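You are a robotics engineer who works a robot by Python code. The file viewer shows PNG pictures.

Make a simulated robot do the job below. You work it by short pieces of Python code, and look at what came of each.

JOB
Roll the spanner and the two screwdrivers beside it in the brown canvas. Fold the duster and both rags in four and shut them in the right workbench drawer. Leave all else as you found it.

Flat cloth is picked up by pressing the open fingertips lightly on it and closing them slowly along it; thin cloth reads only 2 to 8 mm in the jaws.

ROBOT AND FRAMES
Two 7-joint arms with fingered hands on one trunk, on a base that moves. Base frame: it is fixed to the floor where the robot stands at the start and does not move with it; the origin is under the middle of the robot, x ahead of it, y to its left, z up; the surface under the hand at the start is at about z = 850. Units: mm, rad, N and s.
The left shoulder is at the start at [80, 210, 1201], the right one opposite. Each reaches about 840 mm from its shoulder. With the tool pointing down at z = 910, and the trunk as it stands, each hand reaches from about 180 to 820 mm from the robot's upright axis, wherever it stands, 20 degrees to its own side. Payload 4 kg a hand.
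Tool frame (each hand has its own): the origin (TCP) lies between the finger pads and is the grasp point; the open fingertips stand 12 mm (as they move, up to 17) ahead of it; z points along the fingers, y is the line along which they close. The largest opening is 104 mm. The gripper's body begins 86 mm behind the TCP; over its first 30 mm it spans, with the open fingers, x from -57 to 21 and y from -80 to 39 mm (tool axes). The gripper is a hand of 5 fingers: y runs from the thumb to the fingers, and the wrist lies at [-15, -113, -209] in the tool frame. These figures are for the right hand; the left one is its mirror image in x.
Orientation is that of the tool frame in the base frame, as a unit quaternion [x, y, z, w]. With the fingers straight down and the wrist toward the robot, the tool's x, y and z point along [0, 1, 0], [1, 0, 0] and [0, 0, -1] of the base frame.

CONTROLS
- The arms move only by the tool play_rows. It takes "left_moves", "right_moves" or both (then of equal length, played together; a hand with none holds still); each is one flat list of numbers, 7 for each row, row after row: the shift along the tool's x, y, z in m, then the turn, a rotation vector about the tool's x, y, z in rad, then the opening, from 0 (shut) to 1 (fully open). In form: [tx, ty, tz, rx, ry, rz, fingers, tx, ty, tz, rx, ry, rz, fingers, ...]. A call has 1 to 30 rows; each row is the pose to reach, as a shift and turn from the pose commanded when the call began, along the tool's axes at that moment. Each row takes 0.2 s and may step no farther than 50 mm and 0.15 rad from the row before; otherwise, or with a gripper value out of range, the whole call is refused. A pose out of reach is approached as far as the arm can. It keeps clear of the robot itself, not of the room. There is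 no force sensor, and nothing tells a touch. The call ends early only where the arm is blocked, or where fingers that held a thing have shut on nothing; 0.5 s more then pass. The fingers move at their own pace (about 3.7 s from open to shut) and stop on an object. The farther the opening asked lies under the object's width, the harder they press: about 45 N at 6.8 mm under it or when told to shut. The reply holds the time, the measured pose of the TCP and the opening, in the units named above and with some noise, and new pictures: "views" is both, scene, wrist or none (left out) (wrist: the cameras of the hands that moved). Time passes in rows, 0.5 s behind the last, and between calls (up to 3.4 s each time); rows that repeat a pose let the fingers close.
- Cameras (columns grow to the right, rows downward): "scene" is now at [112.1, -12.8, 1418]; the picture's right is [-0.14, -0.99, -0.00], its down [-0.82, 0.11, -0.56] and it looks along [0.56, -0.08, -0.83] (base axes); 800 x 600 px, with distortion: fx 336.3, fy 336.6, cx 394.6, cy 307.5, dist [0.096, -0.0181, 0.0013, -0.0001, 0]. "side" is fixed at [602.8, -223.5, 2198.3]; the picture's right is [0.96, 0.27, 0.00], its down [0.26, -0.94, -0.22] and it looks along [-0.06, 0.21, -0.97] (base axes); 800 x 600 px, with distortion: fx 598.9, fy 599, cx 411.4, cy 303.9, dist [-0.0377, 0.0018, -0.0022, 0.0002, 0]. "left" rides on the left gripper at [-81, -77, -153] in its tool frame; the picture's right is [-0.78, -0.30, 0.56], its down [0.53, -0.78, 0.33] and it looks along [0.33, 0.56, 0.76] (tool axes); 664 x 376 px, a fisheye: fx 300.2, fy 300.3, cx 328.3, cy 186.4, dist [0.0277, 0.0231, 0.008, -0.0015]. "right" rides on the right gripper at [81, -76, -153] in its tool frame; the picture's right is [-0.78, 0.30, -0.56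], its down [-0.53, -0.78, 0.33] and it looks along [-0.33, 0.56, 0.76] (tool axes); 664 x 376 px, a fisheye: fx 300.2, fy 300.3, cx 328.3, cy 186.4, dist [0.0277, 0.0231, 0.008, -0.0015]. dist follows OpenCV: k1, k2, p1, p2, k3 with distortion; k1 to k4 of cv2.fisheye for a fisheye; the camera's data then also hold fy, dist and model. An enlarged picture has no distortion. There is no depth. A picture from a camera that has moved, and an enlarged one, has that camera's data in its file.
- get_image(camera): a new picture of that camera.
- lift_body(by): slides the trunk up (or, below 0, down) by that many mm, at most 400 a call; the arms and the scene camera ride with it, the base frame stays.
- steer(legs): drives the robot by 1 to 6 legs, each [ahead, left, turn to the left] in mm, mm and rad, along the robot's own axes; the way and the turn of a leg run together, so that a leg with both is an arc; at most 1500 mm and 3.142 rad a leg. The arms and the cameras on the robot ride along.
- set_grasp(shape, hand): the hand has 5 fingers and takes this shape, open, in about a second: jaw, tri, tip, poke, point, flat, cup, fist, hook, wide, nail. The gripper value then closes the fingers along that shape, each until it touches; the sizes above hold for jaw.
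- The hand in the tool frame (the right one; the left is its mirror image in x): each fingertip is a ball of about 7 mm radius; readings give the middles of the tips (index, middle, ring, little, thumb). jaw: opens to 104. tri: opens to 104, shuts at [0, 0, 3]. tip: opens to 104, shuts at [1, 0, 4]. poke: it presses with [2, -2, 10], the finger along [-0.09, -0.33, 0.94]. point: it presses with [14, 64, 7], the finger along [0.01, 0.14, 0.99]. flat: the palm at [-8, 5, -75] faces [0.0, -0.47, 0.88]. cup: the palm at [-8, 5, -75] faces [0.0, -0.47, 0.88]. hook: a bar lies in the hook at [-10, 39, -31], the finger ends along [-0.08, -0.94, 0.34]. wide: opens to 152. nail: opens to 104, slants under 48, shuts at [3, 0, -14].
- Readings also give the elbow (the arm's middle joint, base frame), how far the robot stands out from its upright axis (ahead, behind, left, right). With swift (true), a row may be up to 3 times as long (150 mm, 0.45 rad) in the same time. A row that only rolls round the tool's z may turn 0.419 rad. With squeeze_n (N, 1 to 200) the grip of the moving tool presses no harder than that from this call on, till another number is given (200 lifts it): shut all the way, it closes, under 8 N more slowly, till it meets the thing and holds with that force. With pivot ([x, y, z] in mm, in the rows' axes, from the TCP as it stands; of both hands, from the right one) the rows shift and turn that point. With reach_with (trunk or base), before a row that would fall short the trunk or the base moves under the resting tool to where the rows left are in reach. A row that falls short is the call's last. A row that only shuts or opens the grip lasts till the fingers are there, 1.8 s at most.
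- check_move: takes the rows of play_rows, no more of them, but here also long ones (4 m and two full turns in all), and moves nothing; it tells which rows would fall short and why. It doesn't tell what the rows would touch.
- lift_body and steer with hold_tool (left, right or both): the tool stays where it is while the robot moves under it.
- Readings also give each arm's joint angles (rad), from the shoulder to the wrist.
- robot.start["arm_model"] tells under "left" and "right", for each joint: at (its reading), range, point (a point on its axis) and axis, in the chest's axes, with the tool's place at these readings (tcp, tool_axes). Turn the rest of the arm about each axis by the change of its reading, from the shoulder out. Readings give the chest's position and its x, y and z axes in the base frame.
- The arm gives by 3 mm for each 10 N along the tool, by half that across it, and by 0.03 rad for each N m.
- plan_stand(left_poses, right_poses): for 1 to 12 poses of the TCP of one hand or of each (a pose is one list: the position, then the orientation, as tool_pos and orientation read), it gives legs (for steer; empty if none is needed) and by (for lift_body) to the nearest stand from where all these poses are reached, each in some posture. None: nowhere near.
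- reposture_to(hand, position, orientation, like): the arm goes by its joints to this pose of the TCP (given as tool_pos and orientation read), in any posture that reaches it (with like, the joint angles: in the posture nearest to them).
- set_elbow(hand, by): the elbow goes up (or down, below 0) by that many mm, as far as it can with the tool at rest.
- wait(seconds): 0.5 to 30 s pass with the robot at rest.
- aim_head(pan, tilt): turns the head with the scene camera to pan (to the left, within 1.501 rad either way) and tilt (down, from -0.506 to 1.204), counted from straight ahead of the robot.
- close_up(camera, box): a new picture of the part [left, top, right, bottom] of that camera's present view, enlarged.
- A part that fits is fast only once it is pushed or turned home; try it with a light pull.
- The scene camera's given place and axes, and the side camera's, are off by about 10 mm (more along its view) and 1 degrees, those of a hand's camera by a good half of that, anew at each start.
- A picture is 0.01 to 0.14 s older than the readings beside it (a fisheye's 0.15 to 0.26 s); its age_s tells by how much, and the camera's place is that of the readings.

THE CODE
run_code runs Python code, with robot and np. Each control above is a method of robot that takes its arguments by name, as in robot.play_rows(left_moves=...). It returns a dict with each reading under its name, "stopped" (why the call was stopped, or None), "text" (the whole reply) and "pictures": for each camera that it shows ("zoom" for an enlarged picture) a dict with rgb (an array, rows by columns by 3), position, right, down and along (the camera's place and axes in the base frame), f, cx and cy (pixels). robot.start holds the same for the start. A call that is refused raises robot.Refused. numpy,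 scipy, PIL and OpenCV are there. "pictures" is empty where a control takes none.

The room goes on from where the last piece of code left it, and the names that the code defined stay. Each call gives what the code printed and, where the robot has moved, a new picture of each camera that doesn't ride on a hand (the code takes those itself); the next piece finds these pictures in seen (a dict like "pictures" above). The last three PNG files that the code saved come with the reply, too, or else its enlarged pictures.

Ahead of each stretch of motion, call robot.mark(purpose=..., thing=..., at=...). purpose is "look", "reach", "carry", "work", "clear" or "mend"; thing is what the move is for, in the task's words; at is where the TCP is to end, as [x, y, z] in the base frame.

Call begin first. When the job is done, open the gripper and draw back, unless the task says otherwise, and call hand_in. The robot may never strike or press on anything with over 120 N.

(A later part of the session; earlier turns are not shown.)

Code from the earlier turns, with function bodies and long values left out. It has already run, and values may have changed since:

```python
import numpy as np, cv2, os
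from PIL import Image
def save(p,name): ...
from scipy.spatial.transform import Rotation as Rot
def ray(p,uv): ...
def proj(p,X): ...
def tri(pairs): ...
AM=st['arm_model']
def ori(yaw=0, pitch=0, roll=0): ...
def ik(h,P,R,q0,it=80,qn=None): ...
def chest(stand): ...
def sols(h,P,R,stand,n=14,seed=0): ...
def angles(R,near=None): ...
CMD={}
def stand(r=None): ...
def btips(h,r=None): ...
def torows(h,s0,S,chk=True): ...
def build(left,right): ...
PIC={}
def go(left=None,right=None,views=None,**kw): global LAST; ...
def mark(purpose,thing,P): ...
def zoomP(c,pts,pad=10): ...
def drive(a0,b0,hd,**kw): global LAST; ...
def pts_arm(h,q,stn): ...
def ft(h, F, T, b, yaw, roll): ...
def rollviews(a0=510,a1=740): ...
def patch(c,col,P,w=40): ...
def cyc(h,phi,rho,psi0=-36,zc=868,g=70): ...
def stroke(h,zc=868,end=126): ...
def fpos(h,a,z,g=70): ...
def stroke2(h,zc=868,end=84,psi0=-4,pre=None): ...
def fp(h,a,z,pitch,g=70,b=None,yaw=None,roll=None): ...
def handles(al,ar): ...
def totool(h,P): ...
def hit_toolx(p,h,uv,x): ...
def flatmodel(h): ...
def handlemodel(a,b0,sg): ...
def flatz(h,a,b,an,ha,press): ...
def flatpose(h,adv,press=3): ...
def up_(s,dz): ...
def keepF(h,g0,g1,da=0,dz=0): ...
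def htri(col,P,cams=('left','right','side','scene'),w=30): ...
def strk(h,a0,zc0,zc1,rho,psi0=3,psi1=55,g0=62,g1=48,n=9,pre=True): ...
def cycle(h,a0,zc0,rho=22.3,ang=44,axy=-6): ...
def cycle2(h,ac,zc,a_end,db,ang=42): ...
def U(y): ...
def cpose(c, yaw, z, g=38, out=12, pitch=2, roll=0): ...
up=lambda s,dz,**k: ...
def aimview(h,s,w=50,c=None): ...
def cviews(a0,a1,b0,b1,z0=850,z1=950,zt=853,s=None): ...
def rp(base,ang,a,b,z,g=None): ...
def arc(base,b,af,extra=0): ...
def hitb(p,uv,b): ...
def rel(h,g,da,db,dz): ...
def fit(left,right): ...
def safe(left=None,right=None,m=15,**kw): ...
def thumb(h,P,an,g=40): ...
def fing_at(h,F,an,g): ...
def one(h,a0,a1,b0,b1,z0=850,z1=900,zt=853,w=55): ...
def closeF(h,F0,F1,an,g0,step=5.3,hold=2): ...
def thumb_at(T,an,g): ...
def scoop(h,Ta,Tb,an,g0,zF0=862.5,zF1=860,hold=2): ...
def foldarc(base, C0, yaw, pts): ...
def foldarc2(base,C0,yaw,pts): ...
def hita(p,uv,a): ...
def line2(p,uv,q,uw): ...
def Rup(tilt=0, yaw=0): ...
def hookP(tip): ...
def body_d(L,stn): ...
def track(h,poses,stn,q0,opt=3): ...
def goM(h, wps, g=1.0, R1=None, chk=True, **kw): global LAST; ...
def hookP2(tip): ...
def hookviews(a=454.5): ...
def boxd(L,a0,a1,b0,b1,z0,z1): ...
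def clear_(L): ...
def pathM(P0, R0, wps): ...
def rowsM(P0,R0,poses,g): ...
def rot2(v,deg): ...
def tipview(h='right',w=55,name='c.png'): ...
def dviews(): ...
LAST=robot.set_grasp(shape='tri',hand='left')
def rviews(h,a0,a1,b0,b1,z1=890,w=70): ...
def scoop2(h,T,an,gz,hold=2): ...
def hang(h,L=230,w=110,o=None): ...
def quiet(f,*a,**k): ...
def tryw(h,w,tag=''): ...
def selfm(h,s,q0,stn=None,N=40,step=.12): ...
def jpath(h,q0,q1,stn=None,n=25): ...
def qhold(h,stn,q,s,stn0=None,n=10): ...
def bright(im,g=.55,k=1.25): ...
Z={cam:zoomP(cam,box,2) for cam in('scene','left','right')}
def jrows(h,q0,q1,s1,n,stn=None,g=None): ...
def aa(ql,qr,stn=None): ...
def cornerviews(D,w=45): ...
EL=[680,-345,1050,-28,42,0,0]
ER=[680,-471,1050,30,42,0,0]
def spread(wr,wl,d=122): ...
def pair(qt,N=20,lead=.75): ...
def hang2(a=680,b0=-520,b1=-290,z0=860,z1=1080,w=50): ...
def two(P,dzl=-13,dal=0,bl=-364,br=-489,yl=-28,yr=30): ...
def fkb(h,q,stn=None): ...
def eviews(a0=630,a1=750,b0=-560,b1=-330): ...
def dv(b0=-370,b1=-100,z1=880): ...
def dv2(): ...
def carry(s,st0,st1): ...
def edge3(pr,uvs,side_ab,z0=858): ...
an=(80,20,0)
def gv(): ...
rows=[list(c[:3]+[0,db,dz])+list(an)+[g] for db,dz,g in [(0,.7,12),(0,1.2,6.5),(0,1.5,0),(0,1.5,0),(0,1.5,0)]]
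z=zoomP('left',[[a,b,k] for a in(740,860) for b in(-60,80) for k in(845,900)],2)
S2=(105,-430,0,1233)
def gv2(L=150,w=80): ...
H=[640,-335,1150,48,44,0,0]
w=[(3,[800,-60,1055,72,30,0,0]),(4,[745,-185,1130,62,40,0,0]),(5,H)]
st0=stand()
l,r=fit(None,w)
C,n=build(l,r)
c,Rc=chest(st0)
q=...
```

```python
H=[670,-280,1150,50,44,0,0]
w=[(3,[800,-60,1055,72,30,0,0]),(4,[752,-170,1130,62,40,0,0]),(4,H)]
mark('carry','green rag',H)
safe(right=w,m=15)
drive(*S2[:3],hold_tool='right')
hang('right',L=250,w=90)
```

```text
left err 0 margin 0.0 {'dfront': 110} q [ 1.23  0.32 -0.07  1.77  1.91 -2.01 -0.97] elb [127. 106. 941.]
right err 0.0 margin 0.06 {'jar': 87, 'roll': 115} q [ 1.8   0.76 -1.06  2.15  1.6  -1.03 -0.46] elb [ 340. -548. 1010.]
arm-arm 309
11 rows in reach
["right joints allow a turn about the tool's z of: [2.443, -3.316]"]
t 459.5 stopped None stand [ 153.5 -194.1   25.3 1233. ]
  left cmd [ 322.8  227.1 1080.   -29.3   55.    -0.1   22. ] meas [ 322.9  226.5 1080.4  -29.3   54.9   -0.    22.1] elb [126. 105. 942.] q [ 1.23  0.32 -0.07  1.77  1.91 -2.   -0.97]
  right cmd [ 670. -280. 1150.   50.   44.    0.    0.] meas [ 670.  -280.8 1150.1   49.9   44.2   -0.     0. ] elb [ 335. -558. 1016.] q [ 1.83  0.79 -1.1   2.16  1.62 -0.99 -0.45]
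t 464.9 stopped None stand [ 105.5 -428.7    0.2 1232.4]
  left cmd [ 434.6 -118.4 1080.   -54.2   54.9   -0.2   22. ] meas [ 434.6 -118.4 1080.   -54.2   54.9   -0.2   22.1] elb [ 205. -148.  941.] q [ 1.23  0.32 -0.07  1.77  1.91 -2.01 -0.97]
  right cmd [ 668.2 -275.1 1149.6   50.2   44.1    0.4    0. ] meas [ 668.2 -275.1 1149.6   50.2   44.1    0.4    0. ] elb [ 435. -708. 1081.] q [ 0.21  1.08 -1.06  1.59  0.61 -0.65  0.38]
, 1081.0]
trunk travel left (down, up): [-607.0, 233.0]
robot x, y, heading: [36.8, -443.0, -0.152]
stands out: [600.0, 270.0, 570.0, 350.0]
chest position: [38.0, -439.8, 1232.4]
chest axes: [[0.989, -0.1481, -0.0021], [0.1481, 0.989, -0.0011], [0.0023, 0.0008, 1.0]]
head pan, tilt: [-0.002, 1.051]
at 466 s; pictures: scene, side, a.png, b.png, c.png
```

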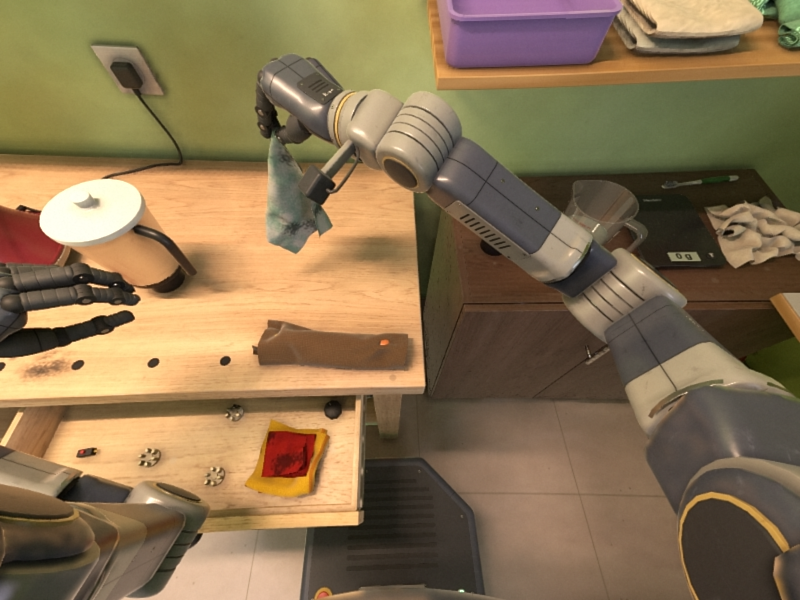

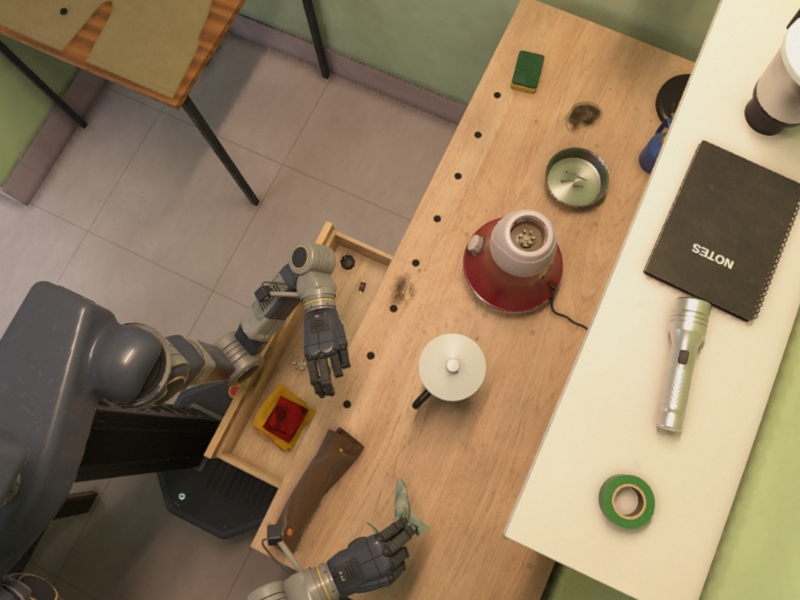

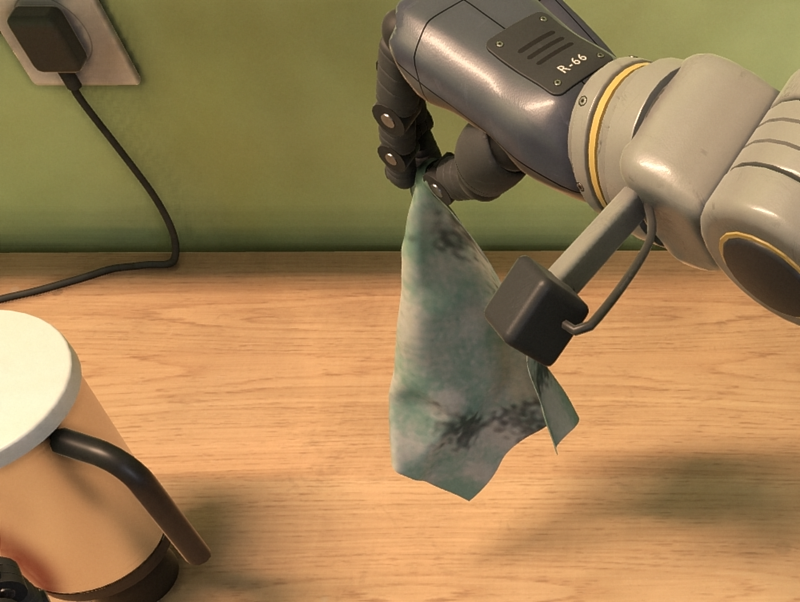

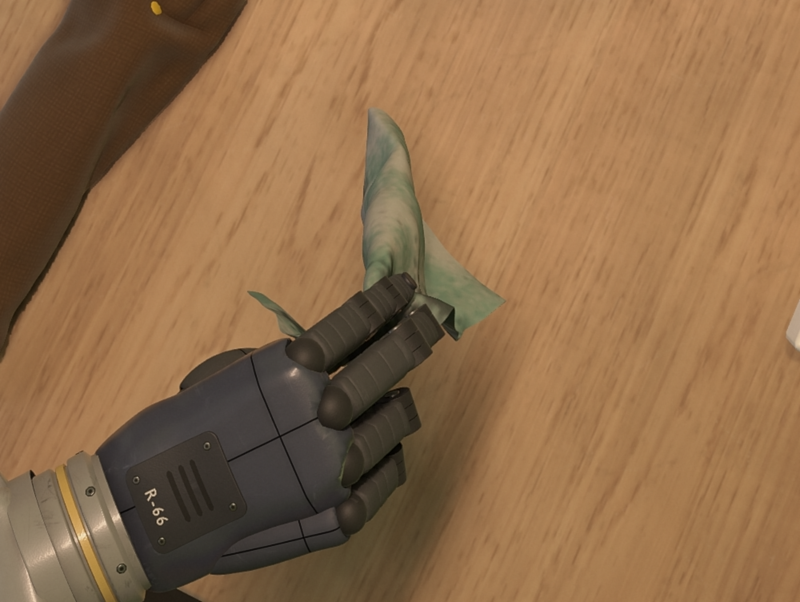

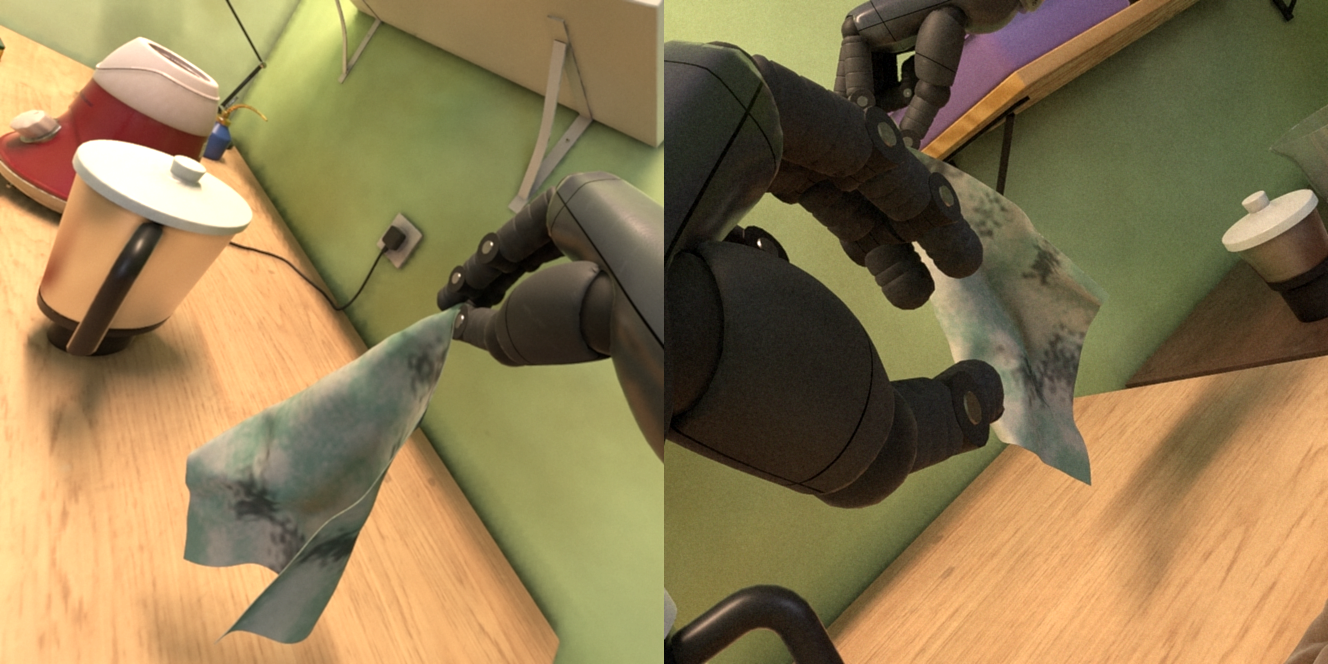

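```python
box=[[a,b,k] for a in(590,740) for b in(-370,-190) for k in(930,1150)]
for cam in('scene','side','left','right'):
    Z[cam]=zoomP(cam,box,0)
Image.fromarray(bright(Z['scene']['rgb'],.75,1.08)).save('a.png');Image.fromarray(bright(Z['side']['rgb'],.75,1.08)).save('b.png')
Image.fromarray(bright(np.hstack([Z['right']['rgb'],Z['left']['rgb']]),.6,1.15)).save('c.png')
S,D,R,L=PIC['scenez'],PIC['sidez'],PIC['rightz'],PIC['leftz']
print('B',tri([(S,(470,500)),(R,(185,560))]),tri([(S,(470,500)),(L,(1090-664,485))]))
print('A',tri([(S,(556,452)),(R,(220,638))]),tri([(S,(556,452)),(D,(248,292))]),tri([(S,(556,452)),(L,(1107-664,297))]))
print('fold',tri([(S,(397,470)),(R,(188,458))]),tri([(S,(397,470)),(D,(372,108))]))
print('A2',tri([(S,(579,420)),(R,(303,640))]))
print(btips('right').round())
```

```text
B (array([ 629.1, -252.9,  935.2]), [1.6, 1.6]) (array([ 635.1, -249. ,  926.6]), [1.2, 1.2])
A (array([ 597.2, -319.3, 1017.5]), [5.7, 5.7]) (array([ 604. , -319.3, 1007.9]), [3.9, 3.9]) (array([ 611.5, -320.8, 1003.2]), [1.2, 1.2])
fold (array([ 621.1, -217. ,  975.8]), [0.1, 0.1]) (array([ 620.6, -216. ,  975.7]), [1.0, 1.0])
A2 (array([ 630. , -332.7, 1008. ]), [2.1, 2.1])
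[[ 663. -266. 1148.]
 [ 677. -277. 1148.]
 [ 657. -328. 1193.]
 [ 664. -339. 1196.]
 [ 667. -277. 1142.]]
at 467 s; pictures: a.png, b.png, c.png
```

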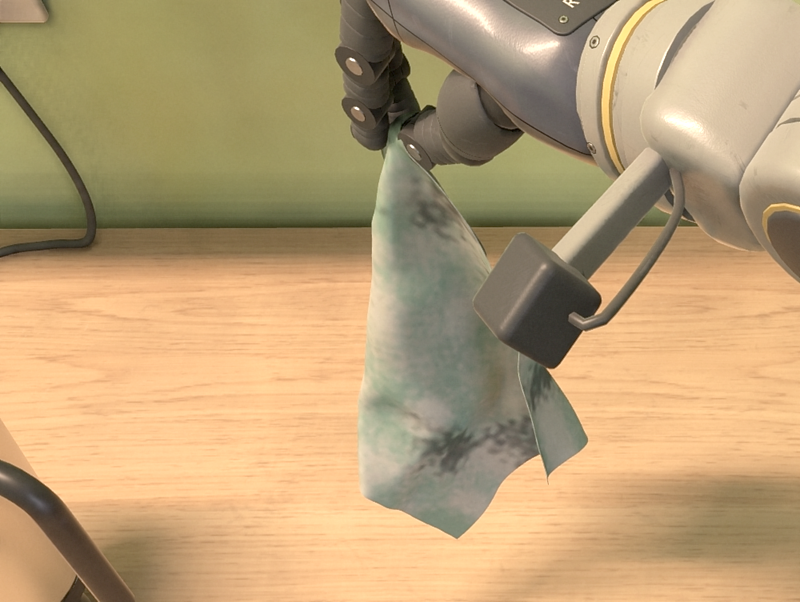

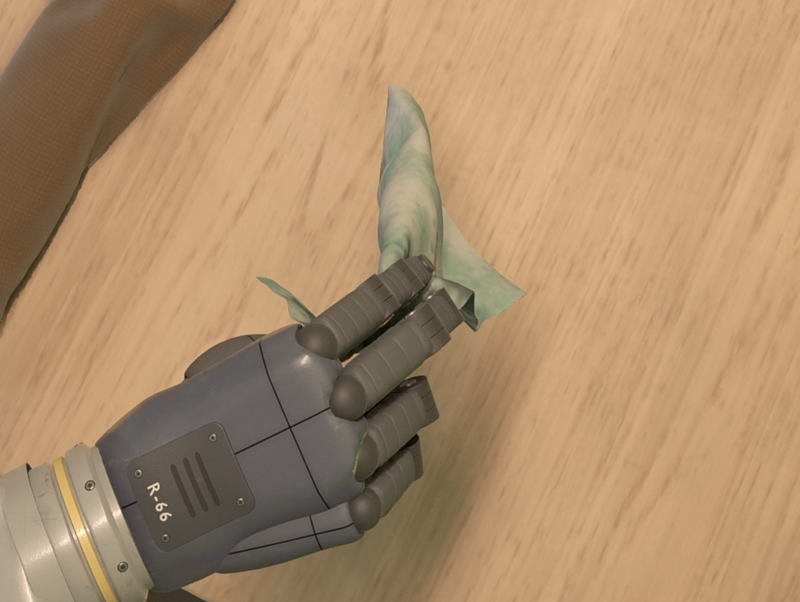

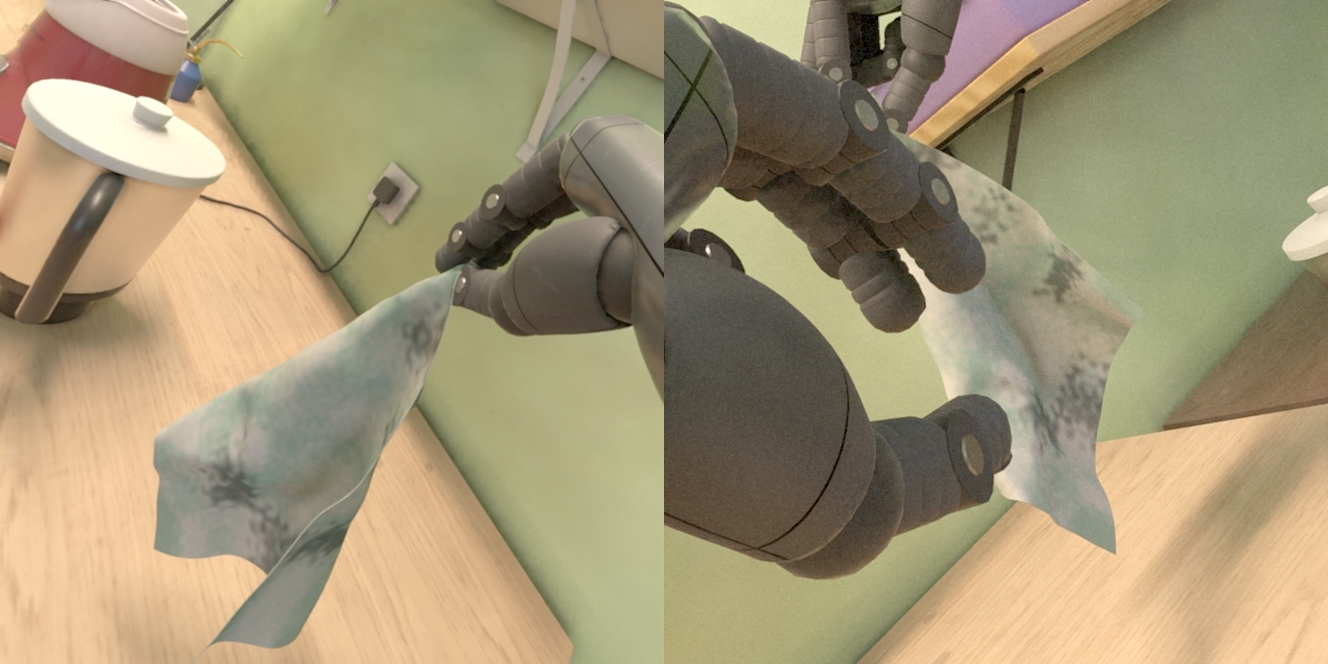

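```python
def curve3(p1,uv1,p2,uv2):
    U=np.array(uv2,float);U=np.vstack([np.linspace(U[i],U[i+1],30) for i in range(len(U)-1)]);out=[]
    for u in uv1:
        d=ray(p1,[u])[0];o=np.array(p1['position']);T=np.arange(60,900,.5);X=o+T[:,None]*d
        ok=(X[:,0]>560)&(X[:,0]<760)&(X[:,2]>900);X=X[ok]
        e=np.linalg.norm(proj(p2,X)[:,None]-U[None],axis=2).min(1);k=e.argmin();out.append(X[k]);print(u,X[k].round(),round(e[k],1))
    return np.array(out)
S,D,R,L=Z['scene'],Z['side'],Z['right'],Z['left']
print('A',tri([(S,(548,484)),(D,(257,277)),(R,(203,655)),(L,(478,315))]),tri([(R,(203,655)),(L,(478,315))]),tri([(D,(257,277)),(L,(478,315))]))
print('A2',tri([(S,(588,440)),(R,(295,645)),(L,(466,323))]))
re=[(203,655),(250,600),(283,562),(300,535),(330,510),(362,483),(380,450),(410,400),(435,350),(452,290)]
le=[(478,315),(440,280),(400,240),(380,215),(330,185),(270,150)]
E=curve3(R,re[:8],L,le)
print('lower edge');curve3(R,[(265,573),(240,555),(200,556),(155,550)],L,[(466,323),(445,365),(433,440),(447,500),(451,553)])
z=zoomP('right',[[607+i,-320+j,1010+k] for i in(-35,40) for j in(-35,35) for k in(-30,60)],2);Image.fromarray(bright(z['rgb'],.6,1.15)).save('a.png');Z['r2']=z
z=zoomP('left',[[607+i,-320+j,1010+k] for i in(-35,40) for j in(-35,35) for k in(-30,60)],2);Image.fromarray(bright(z['rgb'],.6,1.15)).save('b.png');Z['l2']=z
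z=zoomP('scene',[[607+i,-320+j,1010+k] for i in(-35,40) for j in(-35,35) for k in(-30,60)],2);Image.fromarray(bright(z['rgb'],.75,1.08)).save('c.png');Z['s2']=z
```

```text
A (array([ 604. , -316.4, 1005.8]), [1.3, 1.0, 1.3, 1.0]) (array([ 605.6, -316.6, 1005.7]), [0.2, 0.2]) (array([ 603.6, -315.8, 1006.4]), [0.8, 0.8])
A2 (array([ 637.5, -332.8,  998.6]), [0.6, 1.4, 1.2])
(203, 655) [ 606. -317. 1006.] 0.7
(250, 600) [ 612. -315. 1027.] 0.2
(283, 562) [ 616. -314. 1043.] 0.3
(300, 535) [ 617. -312. 1054.] 0.2
(330, 510) [ 620. -314. 1067.] 0.4
(362, 483) [ 627. -314. 1078.] 0.8
(380, 450) [ 630. -310. 1089.] 0.6
(410, 400) [ 637. -305. 1107.] 0.8
lower edge
(265, 573) [ 660. -297.  963.] 0.0
(240, 555) [ 651. -284.  964.] 3.3
(200, 556) [ 642. -271.  950.] 0.1
(155, 550) [ 603. -275.  996.] 0.2
at 467 s; pictures: a.png, b.png, c.png
```

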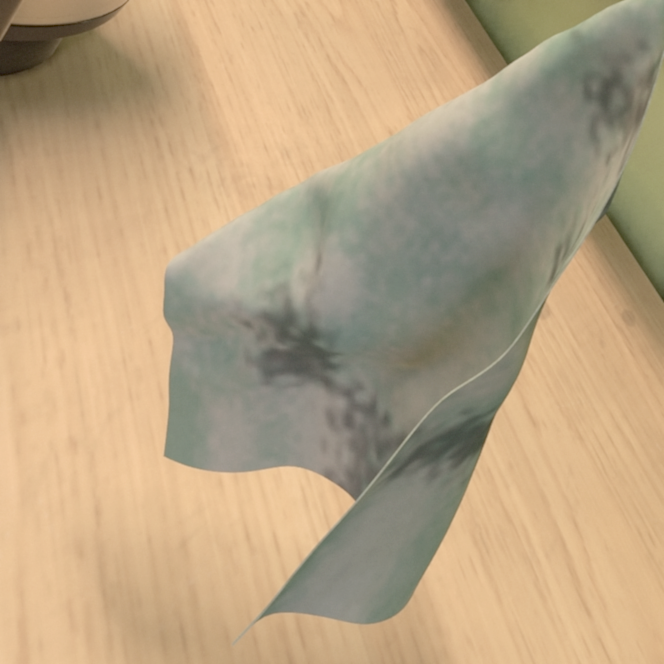

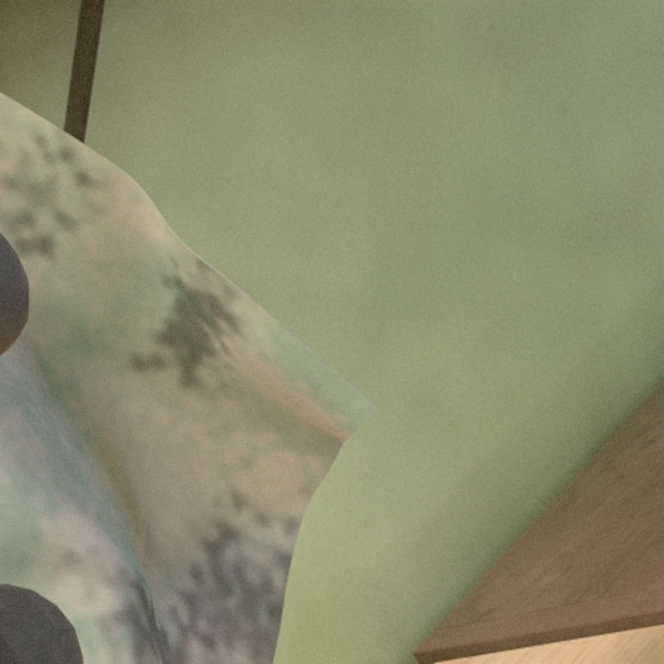

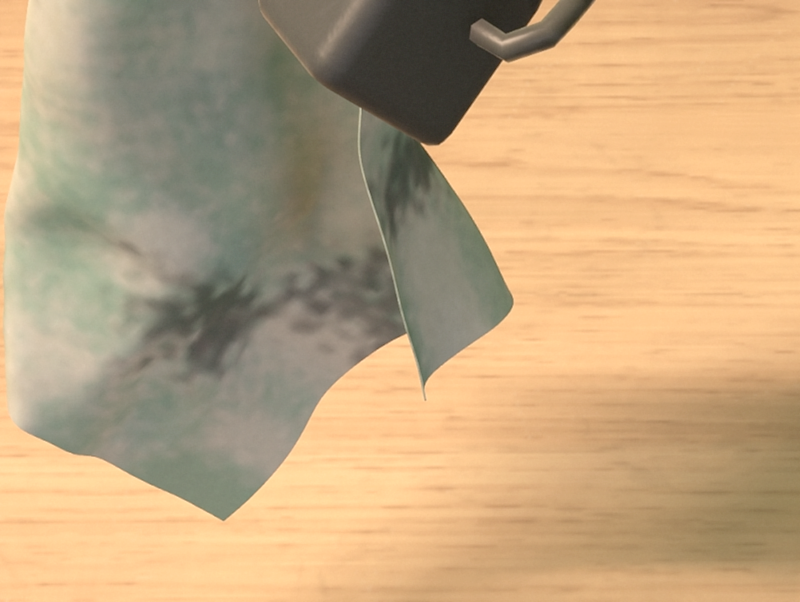

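```python
st=stand();P=np.array([627,-322.5,1024]);qL=np.array(LAST['left_joint angles'])
for an in [(65,-10,-75),(70,0,-75),(75,10,-80),(70,0,-60),(65,0,-45)]:
    R_=ori(*an);print(an,R_.T.round(2).tolist())
    ss=sols('left',P,R_,st,n=24)
    seen_=[]
    for m_,q,e,w_ in ss:
        if any(np.abs(q-x).max()<.5 for x in seen_): continue
        seen_.append(q);Ll=pts_arm('left',q,st);Lr=pts_arm('right',np.array(LAST['right_joint angles']),st)
        print('   ',m_,q,e,w_,'body',int(body_d(Ll,st)),{k:int(v) for k,v in clear_(Ll).items() if v<60},'aa',int((np.linalg.norm(Ll[:,None,:3]-Lr[None,:,:3],axis=2)-Ll[:,None,3]-Lr[None,:,3]).min()))
print(AM['left']['range'])
```

```text
(65, -10, -75) [[-0.31, -0.04, -0.95], [0.42, 0.89, -0.17], [0.86, -0.45, -0.25]]
    0.54 [-0.92  0.    0.43  2.02 -0.78 -1.01  2.28] [ 166. -209.  932.] [ 396. -330. 1083.] body 110 {} aa 17
    0.54 [-0.18  0.   -0.32  2.02 -0.78 -1.01  2.28] [ 166. -208.  932.] [ 396. -330. 1083.] body 110 {} aa 16
    0.39 [-1.47  0.01  0.98  2.02  2.36  1.01 -0.87] [ 166. -209.  932.] [ 396. -330. 1083.] body 109 {} aa 15
    0.39 [-1.46  1.48  2.18  2.02  0.63 -0.5  -0.47] [ 202. -516. 1217.] [ 396. -330. 1083.] body -13 {} aa 12
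    0.22 [-1.65  1.14  1.98  2.02  0.04 -0.36  0.44] [ 144. -491. 1115.] [ 396. -330. 1083.] body -50 {} aa 16
    0.13 [-1.74  0.94  1.89  2.02 -0.38 -0.39  1.03] [ 124. -457. 1061.] [ 396. -330. 1083.] body -7 {} aa 15
    0.08 [-1.15  1.81  2.48  2.02  0.8  -0.8  -1.03] [ 290. -484. 1319.] [ 396. -330. 1083.] body 57 {} aa 14
    0.07 [ 0.64  1.2  -2.01  2.02 -0.2  -1.64 -2.93] [ 398.  -34. 1130.] [ 396. -330. 1083.] body 197 {} aa 16
    0.06 [-1.81  0.01  1.33  2.02 -0.78 -1.01  2.27] [ 165. -211.  932.] [ 396. -330. 1083.] body 109 {} aa 18
(70, 0, -75) [[-0.24, 0.09, -0.97], [0.34, 0.94, 0.0], [0.91, -0.33, -0.26]]
    0.61 [-0.86  0.01  0.27  1.94 -1.07 -1.06  2.39] [ 169. -209.  932.] [ 395. -359. 1064.] body 110 {} aa 23
    0.6 [ 0.52  0.03 -1.13  1.94 -1.06 -1.09  2.41] [ 175. -201.  932.] [ 395. -359. 1064.] body 113 {} aa 22
    0.4 [-1.47  0.02  0.89  1.94  2.06  1.05 -0.76] [ 167. -213.  932.] [ 395. -359. 1064.] body 109 {} aa 22
    0.26 [-1.42  1.57  2.31  1.94  1.25 -0.55 -1.24] [ 215. -515. 1247.] [ 395. -359. 1064.] body -2 {} aa 15
    0.21 [-1.66  0.03  1.08  1.94 -1.08 -1.04  2.38] [ 166. -215.  932.] [ 395. -359. 1064.] body 108 {} aa 22
    0.2 [-1.67  1.22  2.05  1.94  1.03 -0.14 -0.7 ] [ 139. -498. 1137.] [ 395. -359. 1064.] body -55 {} aa 21
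    0.16 [-1.71  1.13  2.    1.94  0.47 -0.08 -0.07] [ 127. -487. 1113.] [ 395. -359. 1064.] body -48 {} aa 21
    0.14 [-1.73  1.09  1.98  1.94 -0.09 -0.07  0.52] [ 123. -481. 1102.] [ 395. -359. 1064.] body -39 {} aa 21
    0.11 [-1.76  1.03  1.95  1.94 -0.78 -0.1   1.25] [ 116. -471. 1085.] [ 395. -359. 1064.] body -26 {} aa 22
    0.06 [ 0.48  1.21 -2.05  1.94 -0.21 -1.85 -2.94] [ 426.  -69. 1137.] [ 395. -359. 1064.] body 201 {} aa 23
(75, 10, -80) [[-0.12, 0.21, -0.97], [0.25, 0.95, 0.17], [0.96, -0.23, -0.17]]
    0.41 [-0.69  0.01  0.03  1.81 -1.4  -1.08  2.6 ] [ 169. -206.  932.] [ 396. -380. 1026.] body 111 {} aa 54
    0.35 [-1.51  0.01  0.86  1.81  1.74  1.08 -0.55] [ 167. -208.  932.] [ 396. -380. 1026.] body 110 {} aa 55
    0.3 [-1.57  0.01  0.92  1.81 -1.4  -1.08  2.6 ] [ 167. -208.  932.] [ 396. -380. 1026.] body 110 {} aa 54
    0.3 [-1.56  1.33  2.23  1.81  1.9  -0.52 -1.72] [ 170. -511. 1174.] [ 396. -380. 1026.] body -39 {} aa 29
    0.19 [-1.67  1.18  2.12  1.81 -0.9   0.36  1.21] [ 138. -495. 1129.] [ 396. -380. 1026.] body -55 {} aa 55
    0.11 [ 1.38 -1.04 -1.11  1.81 -0.35  0.26  0.77] [ 116. -472. 1088.] [ 396. -380. 1026.] body -29 {} aa 55
    0.06 [-1.81  0.95  1.98  1.81  0.09  0.24  0.39] [ 107. -455. 1065.] [ 396. -380. 1026.] body -10 {} aa 55
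(70, 0, -60) [[-0.47, 0.17, -0.87], [0.34, 0.94, 0.0], [0.81, -0.3, -0.5]]
    0.59 [-0.99  0.19  0.46  1.98 -0.9  -1.28  1.95] [ 197. -255.  935.] [ 411. -365. 1116.] body 101 {} aa -4
    0.41 [-1.45  0.29  1.    1.98 -0.97 -1.16  1.86] [ 176. -295.  942.] [ 411. -365. 1116.] body 89 {} aa -5
    0.41 [-1.44  1.68  2.15  1.98  0.89 -0.23 -1.18] [ 205. -513. 1276.] [ 411. -365. 1116.] body -9 {} aa -5
    0.35 [-1.52  0.33  1.09  1.98  2.16  1.13 -1.31] [ 170. -306.  945.] [ 411. -365. 1116.] body 85 {} aa -5
    0.34 [-1.52  1.54  2.04  1.98  0.22 -0.13 -0.39] [ 180. -517. 1232.] [ 411. -365. 1116.] body -29 {} aa -5
    0.31 [-1.56  1.46  1.99  1.98 -0.37 -0.14  0.27] [ 168. -516. 1207.] [ 411. -365. 1116.] body -42 {} aa -4
    0.25 [-1.62  1.3   1.89  1.98 -0.94 -0.25  0.96] [ 150. -507. 1160.] [ 411. -365. 1116.] body -55 {} aa -4
    0.15 [-1.72  0.76  1.57  1.98 -1.12 -0.74  1.56] [ 133. -419. 1015.] [ 411. -365. 1116.] body 28 {} aa -5
    0.05 [ 0.39  1.49 -2.01  1.98  0.3  -1.8  -2.95] [ 452.  -85. 1218.] [ 411. -365. 1116.] body 206 {} aa -4
(65, 0, -45) [[-0.64, 0.3, -0.71], [0.42, 0.91, 0.0], [0.64, -0.3, -0.71]]
    0.58 [-1.29  0.52  0.96  1.97 -0.91 -1.31  1.39] [ 206. -356.  967.] [ 435. -358. 1161.] body 76 {} aa -14
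    0.51 [-0.82  0.36  0.36  1.97 -0.77 -1.5   1.56] [ 239. -287.  945.] [ 435. -358. 1161.] body 102 {} aa -15
    0.41 [-1.41  1.75  2.    1.97 -0.9  -0.18  0.27] [ 213. -509. 1296.] [ 435. -358. 1161.] body -4 {} aa -15
    0.35 [-1.52  1.42  1.76  1.97 -1.18 -0.5   0.81] [ 180. -514. 1191.] [ 435. -358. 1161.] body -31 {} aa -16
    0.32 [-1.36  1.84  2.08  1.97 -0.43 -0.12 -0.26] [ 225. -500. 1323.] [ 435. -358. 1161.] body 6 {} aa -14
    0.25 [-1.32  1.92  2.15  1.97  0.28 -0.11 -1.04] [ 237. -490. 1345.] [ 435. -358. 1161.] body 14 {} aa -16
    0.05 [ 0.27  1.94 -2.18  1.97  0.83 -1.42 -2.95] [ 443. -126. 1353.] [ 435. -358. 1161.] body 216 {} aa -14
[[-1.8675, 1.8675], [-1.15192, 2.16421], [-2.56563, 2.56563], [0.03491, 2.56563], [-2.86234, 2.86234], [-2.00713, 2.00713], [-3.00197, 3.00197]]
at 467 s; pictures: none, as the robot has not moved
```

```python
an=(72,6,-82);R_=ori(*an);Ppre=P-55*R_[:,2]+8*R_[:,1];s1=list(Ppre)+list(an)+[26]
c,Rc=chest(st)
ragp=np.array([[668,-273,1145],[621,-216,976],[632,-251,930],[605,-316,1006],[637,-333,999],[660,-297,963]],float)
ragS=np.vstack([np.linspace(ragp[0],x,10) for x in ragp[1:]])
def pinfo(h,rows,q0):
    q=np.array(q0);o='left' if h=='right' else 'right';Lo=pts_arm(o,np.array(LAST[o+'_joint angles']),st)
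    for s in rows:
        q,e=ik(h,Rc.T@(s[:3]-c),Rc.T@ori(*s[3:6]),q);Lh=pts_arm(h,q,st)
        print(s.round(),q.round(2),round(e,3),'body',int(body_d(Lh,st)),{k:int(v) for k,v in clear_(Lh).items() if v<70},'aa',int((np.linalg.norm(Lh[:,None,:3]-Lo[None,:,:3],axis=2)-Lh[:,None,3]-Lo[None,:,3]).min()),'rag',int((np.linalg.norm(Lh[:,None,:3]-ragS[None],axis=2)-Lh[:,None,3]).min()))
q1,e=ik('left',Rc.T@(Ppre-c),Rc.T@R_,np.array([1.44,0.23,-2.27,1.82,1.64,1.28,-0.22]));print(q1.round(2),e)
rows=jrows('left',qL,q1,s1,24);pinfo('left',rows,qL)
```

```text
[ 1.48  0.33 -2.36  2.02  1.92  1.31 -0.4 ] 1.1891357119649807e-05
[ 453. -124. 1090.  -51.   57.   -3.   22.] [ 1.19  0.32 -0.08  1.78  1.9  -1.92 -0.95] 0.0 body 136 {} aa 198 rag 203
[ 472. -131. 1100.  -46.   59.   -6.   22.] [ 1.15  0.31 -0.1   1.79  1.89 -1.83 -0.92] 0.0 body 136 {} aa 186 rag 189
[ 492. -139. 1111.  -41.   61.  -11.   22.] [ 1.11  0.31 -0.11  1.8   1.87 -1.73 -0.9 ] 0.0 body 135 {} aa 176 rag 175
[ 513. -147. 1121.  -34.   62.  -17.   23.] [ 1.06  0.3  -0.13  1.81  1.86 -1.62 -0.87] 0.0 body 134 {} aa 163 rag 159
[ 534. -157. 1131.  -25.   64.  -25.   23.] [ 1.01  0.29 -0.15  1.82  1.84 -1.51 -0.84] 0.0 body 133 {} aa 141 rag 144
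[ 554. -168. 1141.  -15.   65.  -34.   23.] [ 0.96  0.28 -0.17  1.83  1.82 -1.39 -0.81] 0.0 body 132 {} aa 120 rag 128
[ 574. -179. 1149.   -4.   65.  -44.   23.] [ 0.9   0.27 -0.2   1.84  1.8  -1.26 -0.78] 0.0 body 131 {} aa 98 rag 110
[ 592. -191. 1156.    6.   64.  -54.   23.] [ 0.85  0.25 -0.22  1.85  1.78 -1.13 -0.75] 0.0 body 129 {} aa 79 rag 92
[ 609. -203. 1161.   16.   62.  -63.   24.] [ 0.79  0.23 -0.25  1.86  1.75 -0.99 -0.71] 0.0 body 126 {} aa 61 rag 74
[ 623. -215. 1165.   25.   59.  -70.   24.] [ 0.74  0.21 -0.28  1.88  1.72 -0.86 -0.67] 0.0 body 124 {} aa 44 rag 57
[ 636. -226. 1165.   33.   55.  -76.   24.] [ 0.68  0.18 -0.31  1.89  1.69 -0.72 -0.63] 0.0 body 121 {} aa 30 rag 41
[ 646. -238. 1164.   38.   51.  -81.   24.] [ 0.63  0.15 -0.34  1.9   1.64 -0.58 -0.57] 0.0 body 118 {} aa 17 rag 26
[ 653. -248. 1160.   43.   46.  -84.   24.] [ 0.58  0.12 -0.37  1.91  1.58 -0.44 -0.5 ] 0.0 body 116 {} aa 5 rag 15
[ 658. -258. 1153.   47.   42.  -87.   24.] [ 0.54  0.08 -0.41  1.92  1.49 -0.3  -0.4 ] 0.0 body 113 {} aa -4 rag 7
[ 659. -267. 1145.   51.   37.  -88.   24.] [ 0.49  0.05 -0.44  1.94  1.27 -0.17 -0.17] 0.0 body 110 {} aa -11 rag 4
[ 658. -275. 1134.   54.   32.  -89.   25.] [ 0.39  0.01 -0.42  1.95  0.42 -0.08  0.68] 0.0 body 108 {} aa -7 rag 5
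[ 654. -281. 1122.   56.   28.  -89.   25.] [ 0.68 -0.03 -0.77  1.96 -0.8  -0.12  1.91] 0.0 body 105 {} aa 5 rag 1
[ 648. -287. 1109.   59.   24.  -89.   25.] [ 0.73 -0.09 -0.88  1.97 -1.12 -0.21  2.21] 0.0 body 100 {} aa 7 rag -6
[ 639. -292. 1095.   61.   20.  -88.   25.] [ 0.75 -0.16 -0.94  1.98 -1.26 -0.28  2.33] 0.0 body 83 {} aa 12 rag -9
[ 629. -295. 1081.   64.   16.  -87.   25.] [ 0.76 -0.24 -0.97  1.99 -1.37 -0.34  2.41] 0.0 body 61 {} aa 24 rag 2
[ 617. -297. 1068.   66.   13.  -86.   26.] [ 0.75 -0.32 -0.99  2.   -1.46 -0.39  2.47] 0.0 body 39 {} aa 41 rag 13
[ 604. -298. 1055.   68.   10.  -85.   26.] [ 0.74 -0.39 -0.99  2.01 -1.54 -0.44  2.53] 0.0 body 18 {} aa 53 rag 20
[ 591. -299. 1043.   70.    8.  -83.   26.] [ 0.71 -0.46 -0.98  2.02 -1.61 -0.49  2.58] 0.0 body 1 {} aa 62 rag 27
[ 577. -299. 1032.   72.    6.  -82.   26.] [ 0.68 -0.51 -0.97  2.02 -1.67 -0.53  2.62] 0.0 body -11 {} aa 70 rag 32
at 467 s; pictures: none, as the robot has not moved
```

```python
def toS(poses,g0,g1,y0):
    out=[];prev=y0
    for i,(P_,R2) in enumerate(poses):
        a=angles(R2,prev);prev=a[0];out.append(list(P_)+a+[g0+(g1-g0)*(i+1)/len(poses)])
    return np.array(out)
R0=ori(*CMD['left'][3:6]);rv=Rot.from_matrix(R0.T@R_).as_rotvec();print(np.degrees(np.linalg.norm(rv)),rv.round(2))
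Rm=R0@Rot.from_rotvec(rv*.5).as_matrix()
for mid in ([520,-200,1060],[550,-190,1040],[540,-200,1090]):
    poses=pathM(CMD['left'][:3],R0,[(9,mid,Rm),(9,Ppre,R_)])
    mm,bd,Q=track('left',poses,st,qL,opt=3);print(mid,mm,bd,len(Q))
    Lo=pts_arm('right',np.array(LAST['right_joint angles']),st)
    for (P_,R2),q in zip(poses,Q):
        Lh=pts_arm('left',q,st);print('  ',P_.round(),q.round(2),Lh[5,:3].round(),int(body_d(Lh,st)),{k:int(v) for k,v in clear_(Lh).items() if v<70},'aa',int((np.linalg.norm(Lh[:,None,:3]-Lo[None,:,:3],axis=2)-Lh[:,None,3]-Lo[None,:,3]).min()),'rag',int((np.linalg.norm(Lh[:,None,:3]-ragS[None],axis=2)-Lh[:,None,3]).min()))
    rows=toS(poses,22,26,-54)
    print(robot.check_move(left_moves=torows('left',CMD['left'],rows))['text'][:600])
```

```text
105.1770534256148 [-0.84  0.17 -1.62]
[520, -200, 1060] 0.08993759703629634 -32.98550865494508 18
   [ 441. -124. 1079.] [ 1.34  0.26 -0.2   1.8   1.91 -1.92 -0.95] [ 192. -160.  937.] 129 {} aa 206 rag 209
   [ 448. -131. 1077.] [ 1.37  0.19 -0.23  1.83  1.89 -1.85 -0.92] [ 186. -179.  934.] 122 {} aa 201 rag 199
   [ 458. -139. 1075.] [ 1.34  0.12 -0.21  1.87  1.86 -1.78 -0.89] [ 183. -201.  932.] 114 {} aa 195 rag 187
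   [ 469. -148. 1073.] [ 1.28  0.04 -0.18  1.91  1.82 -1.7  -0.86] [ 177. -224.  932.] 107 {} aa 189 rag 174
   [ 480. -158. 1070.] [ 1.22 -0.04 -0.15  1.94  1.79 -1.6  -0.85] [ 169. -247.  934.] 99 {} aa 184 rag 160
   [ 491. -169. 1068.] [ 1.16 -0.13 -0.14  1.98  1.76 -1.5  -0.83] [ 158. -269.  937.] 92 {} aa 172 rag 146
   [ 502. -179. 1065.] [ 1.11 -0.21 -0.15  2.01  1.73 -1.38 -0.82] [ 145. -289.  943.] 74 {} aa 160 rag 132
   [ 512. -190. 1063.] [ 1.07 -0.29 -0.17  2.05  1.71 -1.25 -0.82] [ 130. -308.  951.] 54 {} aa 148 rag 119
   [ 520. -200. 1060.] [ 1.04 -0.37 -0.21  2.08  1.69 -1.13 -0.81] [ 116. -325.  960.] 36 {} aa 139 rag 108
   [ 528. -211. 1057.] [ 1.02 -0.45 -0.26  2.1   1.67 -0.99 -0.81] [ 101. -341.  971.] 20 {} aa 129 rag 96
   [ 536. -224. 1054.] [ 0.99 -0.53 -0.34  2.12  1.65 -0.85 -0.82] [  86. -355.  983.] 5 {} aa 120 rag 84
   [ 544. -238. 1050.] [ 0.97 -0.6  -0.42  2.12  1.65 -0.7  -0.85] [  72. -366.  996.] -7 {} aa 110 rag 72
   [ 552. -252. 1046.] [ 0.95 -0.66 -0.52  2.12  1.66 -0.54 -0.9 ] [  61. -373. 1006.] -19 {} aa 102 rag 62
   [ 560. -265. 1042.] [ 0.94 -0.71 -0.62  2.1   1.72 -0.38 -0.98] [  53. -378. 1015.] -27 {} aa 96 rag 54
   [ 566. -278. 1038.] [ 0.97 -0.76 -0.73  2.08  1.84 -0.27 -1.13] [  50. -389. 1025.] -29 {} aa 93 rag 46
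   [ 572. -288. 1036.] [ 1.05 -0.84 -0.83  2.06  1.99 -0.21 -1.32] [  55. -412. 1043.] -25 {} aa 91 rag 38
   [ 575. -295. 1034.] [ 1.13 -0.94 -0.9   2.04  2.14 -0.2  -1.51] [  63. -437. 1067.] -17 {} aa 80 rag 34
   [ 577. -299. 1032.] [ 1.2  -1.05 -0.94  2.02  2.28 -0.19 -1.68] [  72. -459. 1092.] -32 {} aa 70 rag 32
left hand would fall short: row 18 (row 18: the arm would meet the robot's body; short by 2.0 mm and 0.07 rad; another posture of the arm reaches the last pose; with reach_with the robot looks for a place from which the rows are in reach)
left fingertips at the last pose, as now bent (base frame): [[536.0, -372.0, 1043.0], [535.0, -369.0, 1025.0], [469.0, -363.0, 1015.0], [463.0, -360.0, 1005.0], [518.0, -403.0, 1030.0]]
[550, -190, 1040] 0.09440510152642734 -33.30861069616094 18
   [ 443. -123. 1077.] [ 1.33  0.26 -0.2   1.79  1.91 -1.91 -0.96] [ 193. -159.  937.] 129 {} aa 206 rag 207
   [ 455. -129. 1073.] [ 1.36  0.2  -0.24  1.81  1.88 -1.83 -0.94] [ 187. -177.  934.] 123 {} aa 203 rag 193
   [ 470. -136. 1068.] [ 1.32  0.13 -0.23  1.83  1.84 -1.75 -0.93] [ 183. -197.  932.] 116 {} aa 200 rag 177
   [ 486. -144. 1062.] [ 1.27  0.06 -0.21  1.84  1.81 -1.66 -0.92] [ 179. -217.  932.] 109 {} aa 191 rag 159
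   [ 502. -152. 1056.] [ 1.21 -0.01 -0.2   1.86  1.78 -1.55 -0.91] [ 172. -236.  932.] 103 {} aa 176 rag 140
   [ 518. -161. 1051.] [ 1.15 -0.07 -0.2   1.87  1.75 -1.43 -0.9 ] [ 163. -253.  935.] 97 {'jar': 59} aa 163 rag 122
   [ 532. -171. 1046.] [ 1.1  -0.14 -0.22  1.89  1.73 -1.31 -0.89] [ 152. -269.  938.] 89 {'jar': 51} aa 151 rag 106
   [ 543. -180. 1042.] [ 1.07 -0.21 -0.24  1.92  1.72 -1.18 -0.88] [ 140. -285.  943.] 72 {'jar': 48} aa 141 rag 92
   [ 550. -190. 1040.] [ 1.03 -0.28 -0.27  1.95  1.7  -1.06 -0.86] [ 127. -301.  949.] 54 {'jar': 48} aa 134 rag 82
   [ 555. -201. 1039.] [ 1.01 -0.36 -0.31  1.98  1.69 -0.93 -0.85] [ 113. -317.  958.] 35 {'jar': 50} aa 127 rag 72
   [ 559. -215. 1037.] [ 0.98 -0.44 -0.37  2.01  1.68 -0.8  -0.85] [  98. -333.  968.] 18 {'jar': 57} aa 119 rag 62
   [ 563. -230. 1036.] [ 0.96 -0.51 -0.44  2.04  1.68 -0.65 -0.86] [  84. -346.  980.] 3 {'jar': 68} aa 110 rag 53
   [ 567. -245. 1035.] [ 0.95 -0.58 -0.53  2.06  1.69 -0.5  -0.9 ] [  70. -358.  992.] -9 {} aa 103 rag 45
   [ 570. -261. 1034.] [ 0.95 -0.65 -0.63  2.06  1.74 -0.36 -0.97] [  61. -368. 1003.] -19 {} aa 97 rag 41
   [ 573. -275. 1034.] [ 0.99 -0.72 -0.74  2.06  1.85 -0.26 -1.12] [  56. -385. 1017.] -24 {} aa 93 rag 39
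   [ 575. -286. 1033.] [ 1.06 -0.83 -0.83  2.05  1.98 -0.21 -1.3 ] [  59. -411. 1039.] -21 {} aa 91 rag 34
   [ 577. -295. 1033.] [ 1.14 -0.94 -0.9   2.03  2.13 -0.2  -1.5 ] [  64. -437. 1066.] -16 {} aa 80 rag 32
   [ 577. -299. 1032.] [ 1.2  -1.05 -0.94  2.02  2.27 -0.19 -1.68] [  72. -459. 1093.] -33 {} aa 70 rag 32
left hand would fall short: row 18 (row 18: the arm would meet the robot's body; short by 2.0 mm and 0.052 rad; another posture of the arm reaches the last pose; with reach_with the robot looks for a place from which the rows are in reach)
left fingertips at the last pose, as now bent (base frame): [[536.0, -372.0, 1043.0], [535.0, -369.0, 1025.0], [469.0, -363.0, 1015.0], [463.0, -360.0, 1005.0], [518.0, -403.0, 1030.0]]
[540, -200, 1090] 0.09749214184345889 -34.17133497765735 18
   [ 442. -124. 1081.] [ 1.33  0.26 -0.2   1.8   1.91 -1.91 -0.94] [ 193. -158.  938.] 130 {} aa 204 rag 208
   [ 453. -131. 1082.] [ 1.36  0.21 -0.24  1.84  1.89 -1.83 -0.91] [ 187. -175.  935.] 123 {} aa 198 rag 197
   [ 466. -139. 1083.] [ 1.32  0.14 -0.23  1.87  1.86 -1.74 -0.87] [ 184. -194.  933.] 117 {} aa 191 rag 184
   [ 480. -148. 1085.] [ 1.27  0.07 -0.21  1.91  1.82 -1.65 -0.83] [ 180. -213.  932.] 110 {} aa 183 rag 170
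   [ 494. -158. 1086.] [ 1.21  0.01 -0.2   1.96  1.78 -1.54 -0.8 ] [ 173. -232.  932.] 104 {} aa 172 rag 155
   [ 508. -169. 1088.] [ 1.16 -0.06 -0.2   2.    1.74 -1.42 -0.76] [ 164. -250.  934.] 98 {} aa 157 rag 140
   [ 521. -179. 1089.] [ 1.1  -0.13 -0.22  2.04  1.69 -1.29 -0.73] [ 153. -268.  938.] 91 {} aa 142 rag 126
   [ 532. -190. 1090.] [ 1.06 -0.2  -0.24  2.08  1.65 -1.16 -0.7 ] [ 140. -284.  942.] 72 {} aa 129 rag 113
   [ 540. -200. 1090.] [ 1.02 -0.28 -0.28  2.12  1.6  -1.03 -0.67] [ 126. -301.  949.] 52 {} aa 118 rag 103
   [ 546. -211. 1088.] [ 0.99 -0.36 -0.33  2.15  1.55 -0.89 -0.64] [ 110. -317.  958.] 32 {} aa 109 rag 93
   [ 552. -224. 1083.] [ 0.96 -0.45 -0.39  2.17  1.51 -0.74 -0.64] [  93. -332.  969.] 13 {} aa 99 rag 81
   [ 557. -238. 1076.] [ 0.93 -0.52 -0.47  2.17  1.49 -0.59 -0.66] [  77. -344.  981.] -3 {} aa 90 rag 70
   [ 563. -252. 1067.] [ 0.9  -0.59 -0.56  2.16  1.5  -0.43 -0.71] [  63. -353.  992.] -17 {} aa 85 rag 59
   [ 567. -265. 1058.] [ 0.88 -0.64 -0.65  2.14  1.58 -0.28 -0.81] [  52. -358. 1001.] -27 {} aa 82 rag 51
   [ 571. -278. 1049.] [ 0.94 -0.71 -0.76  2.1   1.77 -0.19 -1.03] [  50. -376. 1014.] -30 {} aa 83 rag 45
   [ 574. -288. 1041.] [ 1.05 -0.83 -0.85  2.07  1.95 -0.19 -1.28] [  56. -410. 1040.] -24 {} aa 86 rag 38
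   [ 576. -295. 1035.] [ 1.14 -0.95 -0.9   2.04  2.11 -0.2  -1.48] [  64. -438. 1067.] -16 {} aa 79 rag 34
   [ 577. -299. 1032.] [ 1.2  -1.05 -0.94  2.02  2.25 -0.2  -1.66] [  72. -460. 1094.] -34 {} aa 70 rag 32
left hand would fall short: row 18 (row 18: the arm would meet the robot's body; short by 3.0 mm and 0.07 rad; another posture of the arm reaches the last pose; with reach_with the robot looks for a place from which the rows are in reach)
left fingertips at the last pose, as now bent (base frame): [[536.0, -372.0, 1043.0], [535.0, -369.0, 1025.0], [469.0, -363.0, 1015.0], [463.0, -360.0, 1005.0], [518.0, -403.0, 1030.0]]
at 467 s; pictures: scene, side
```

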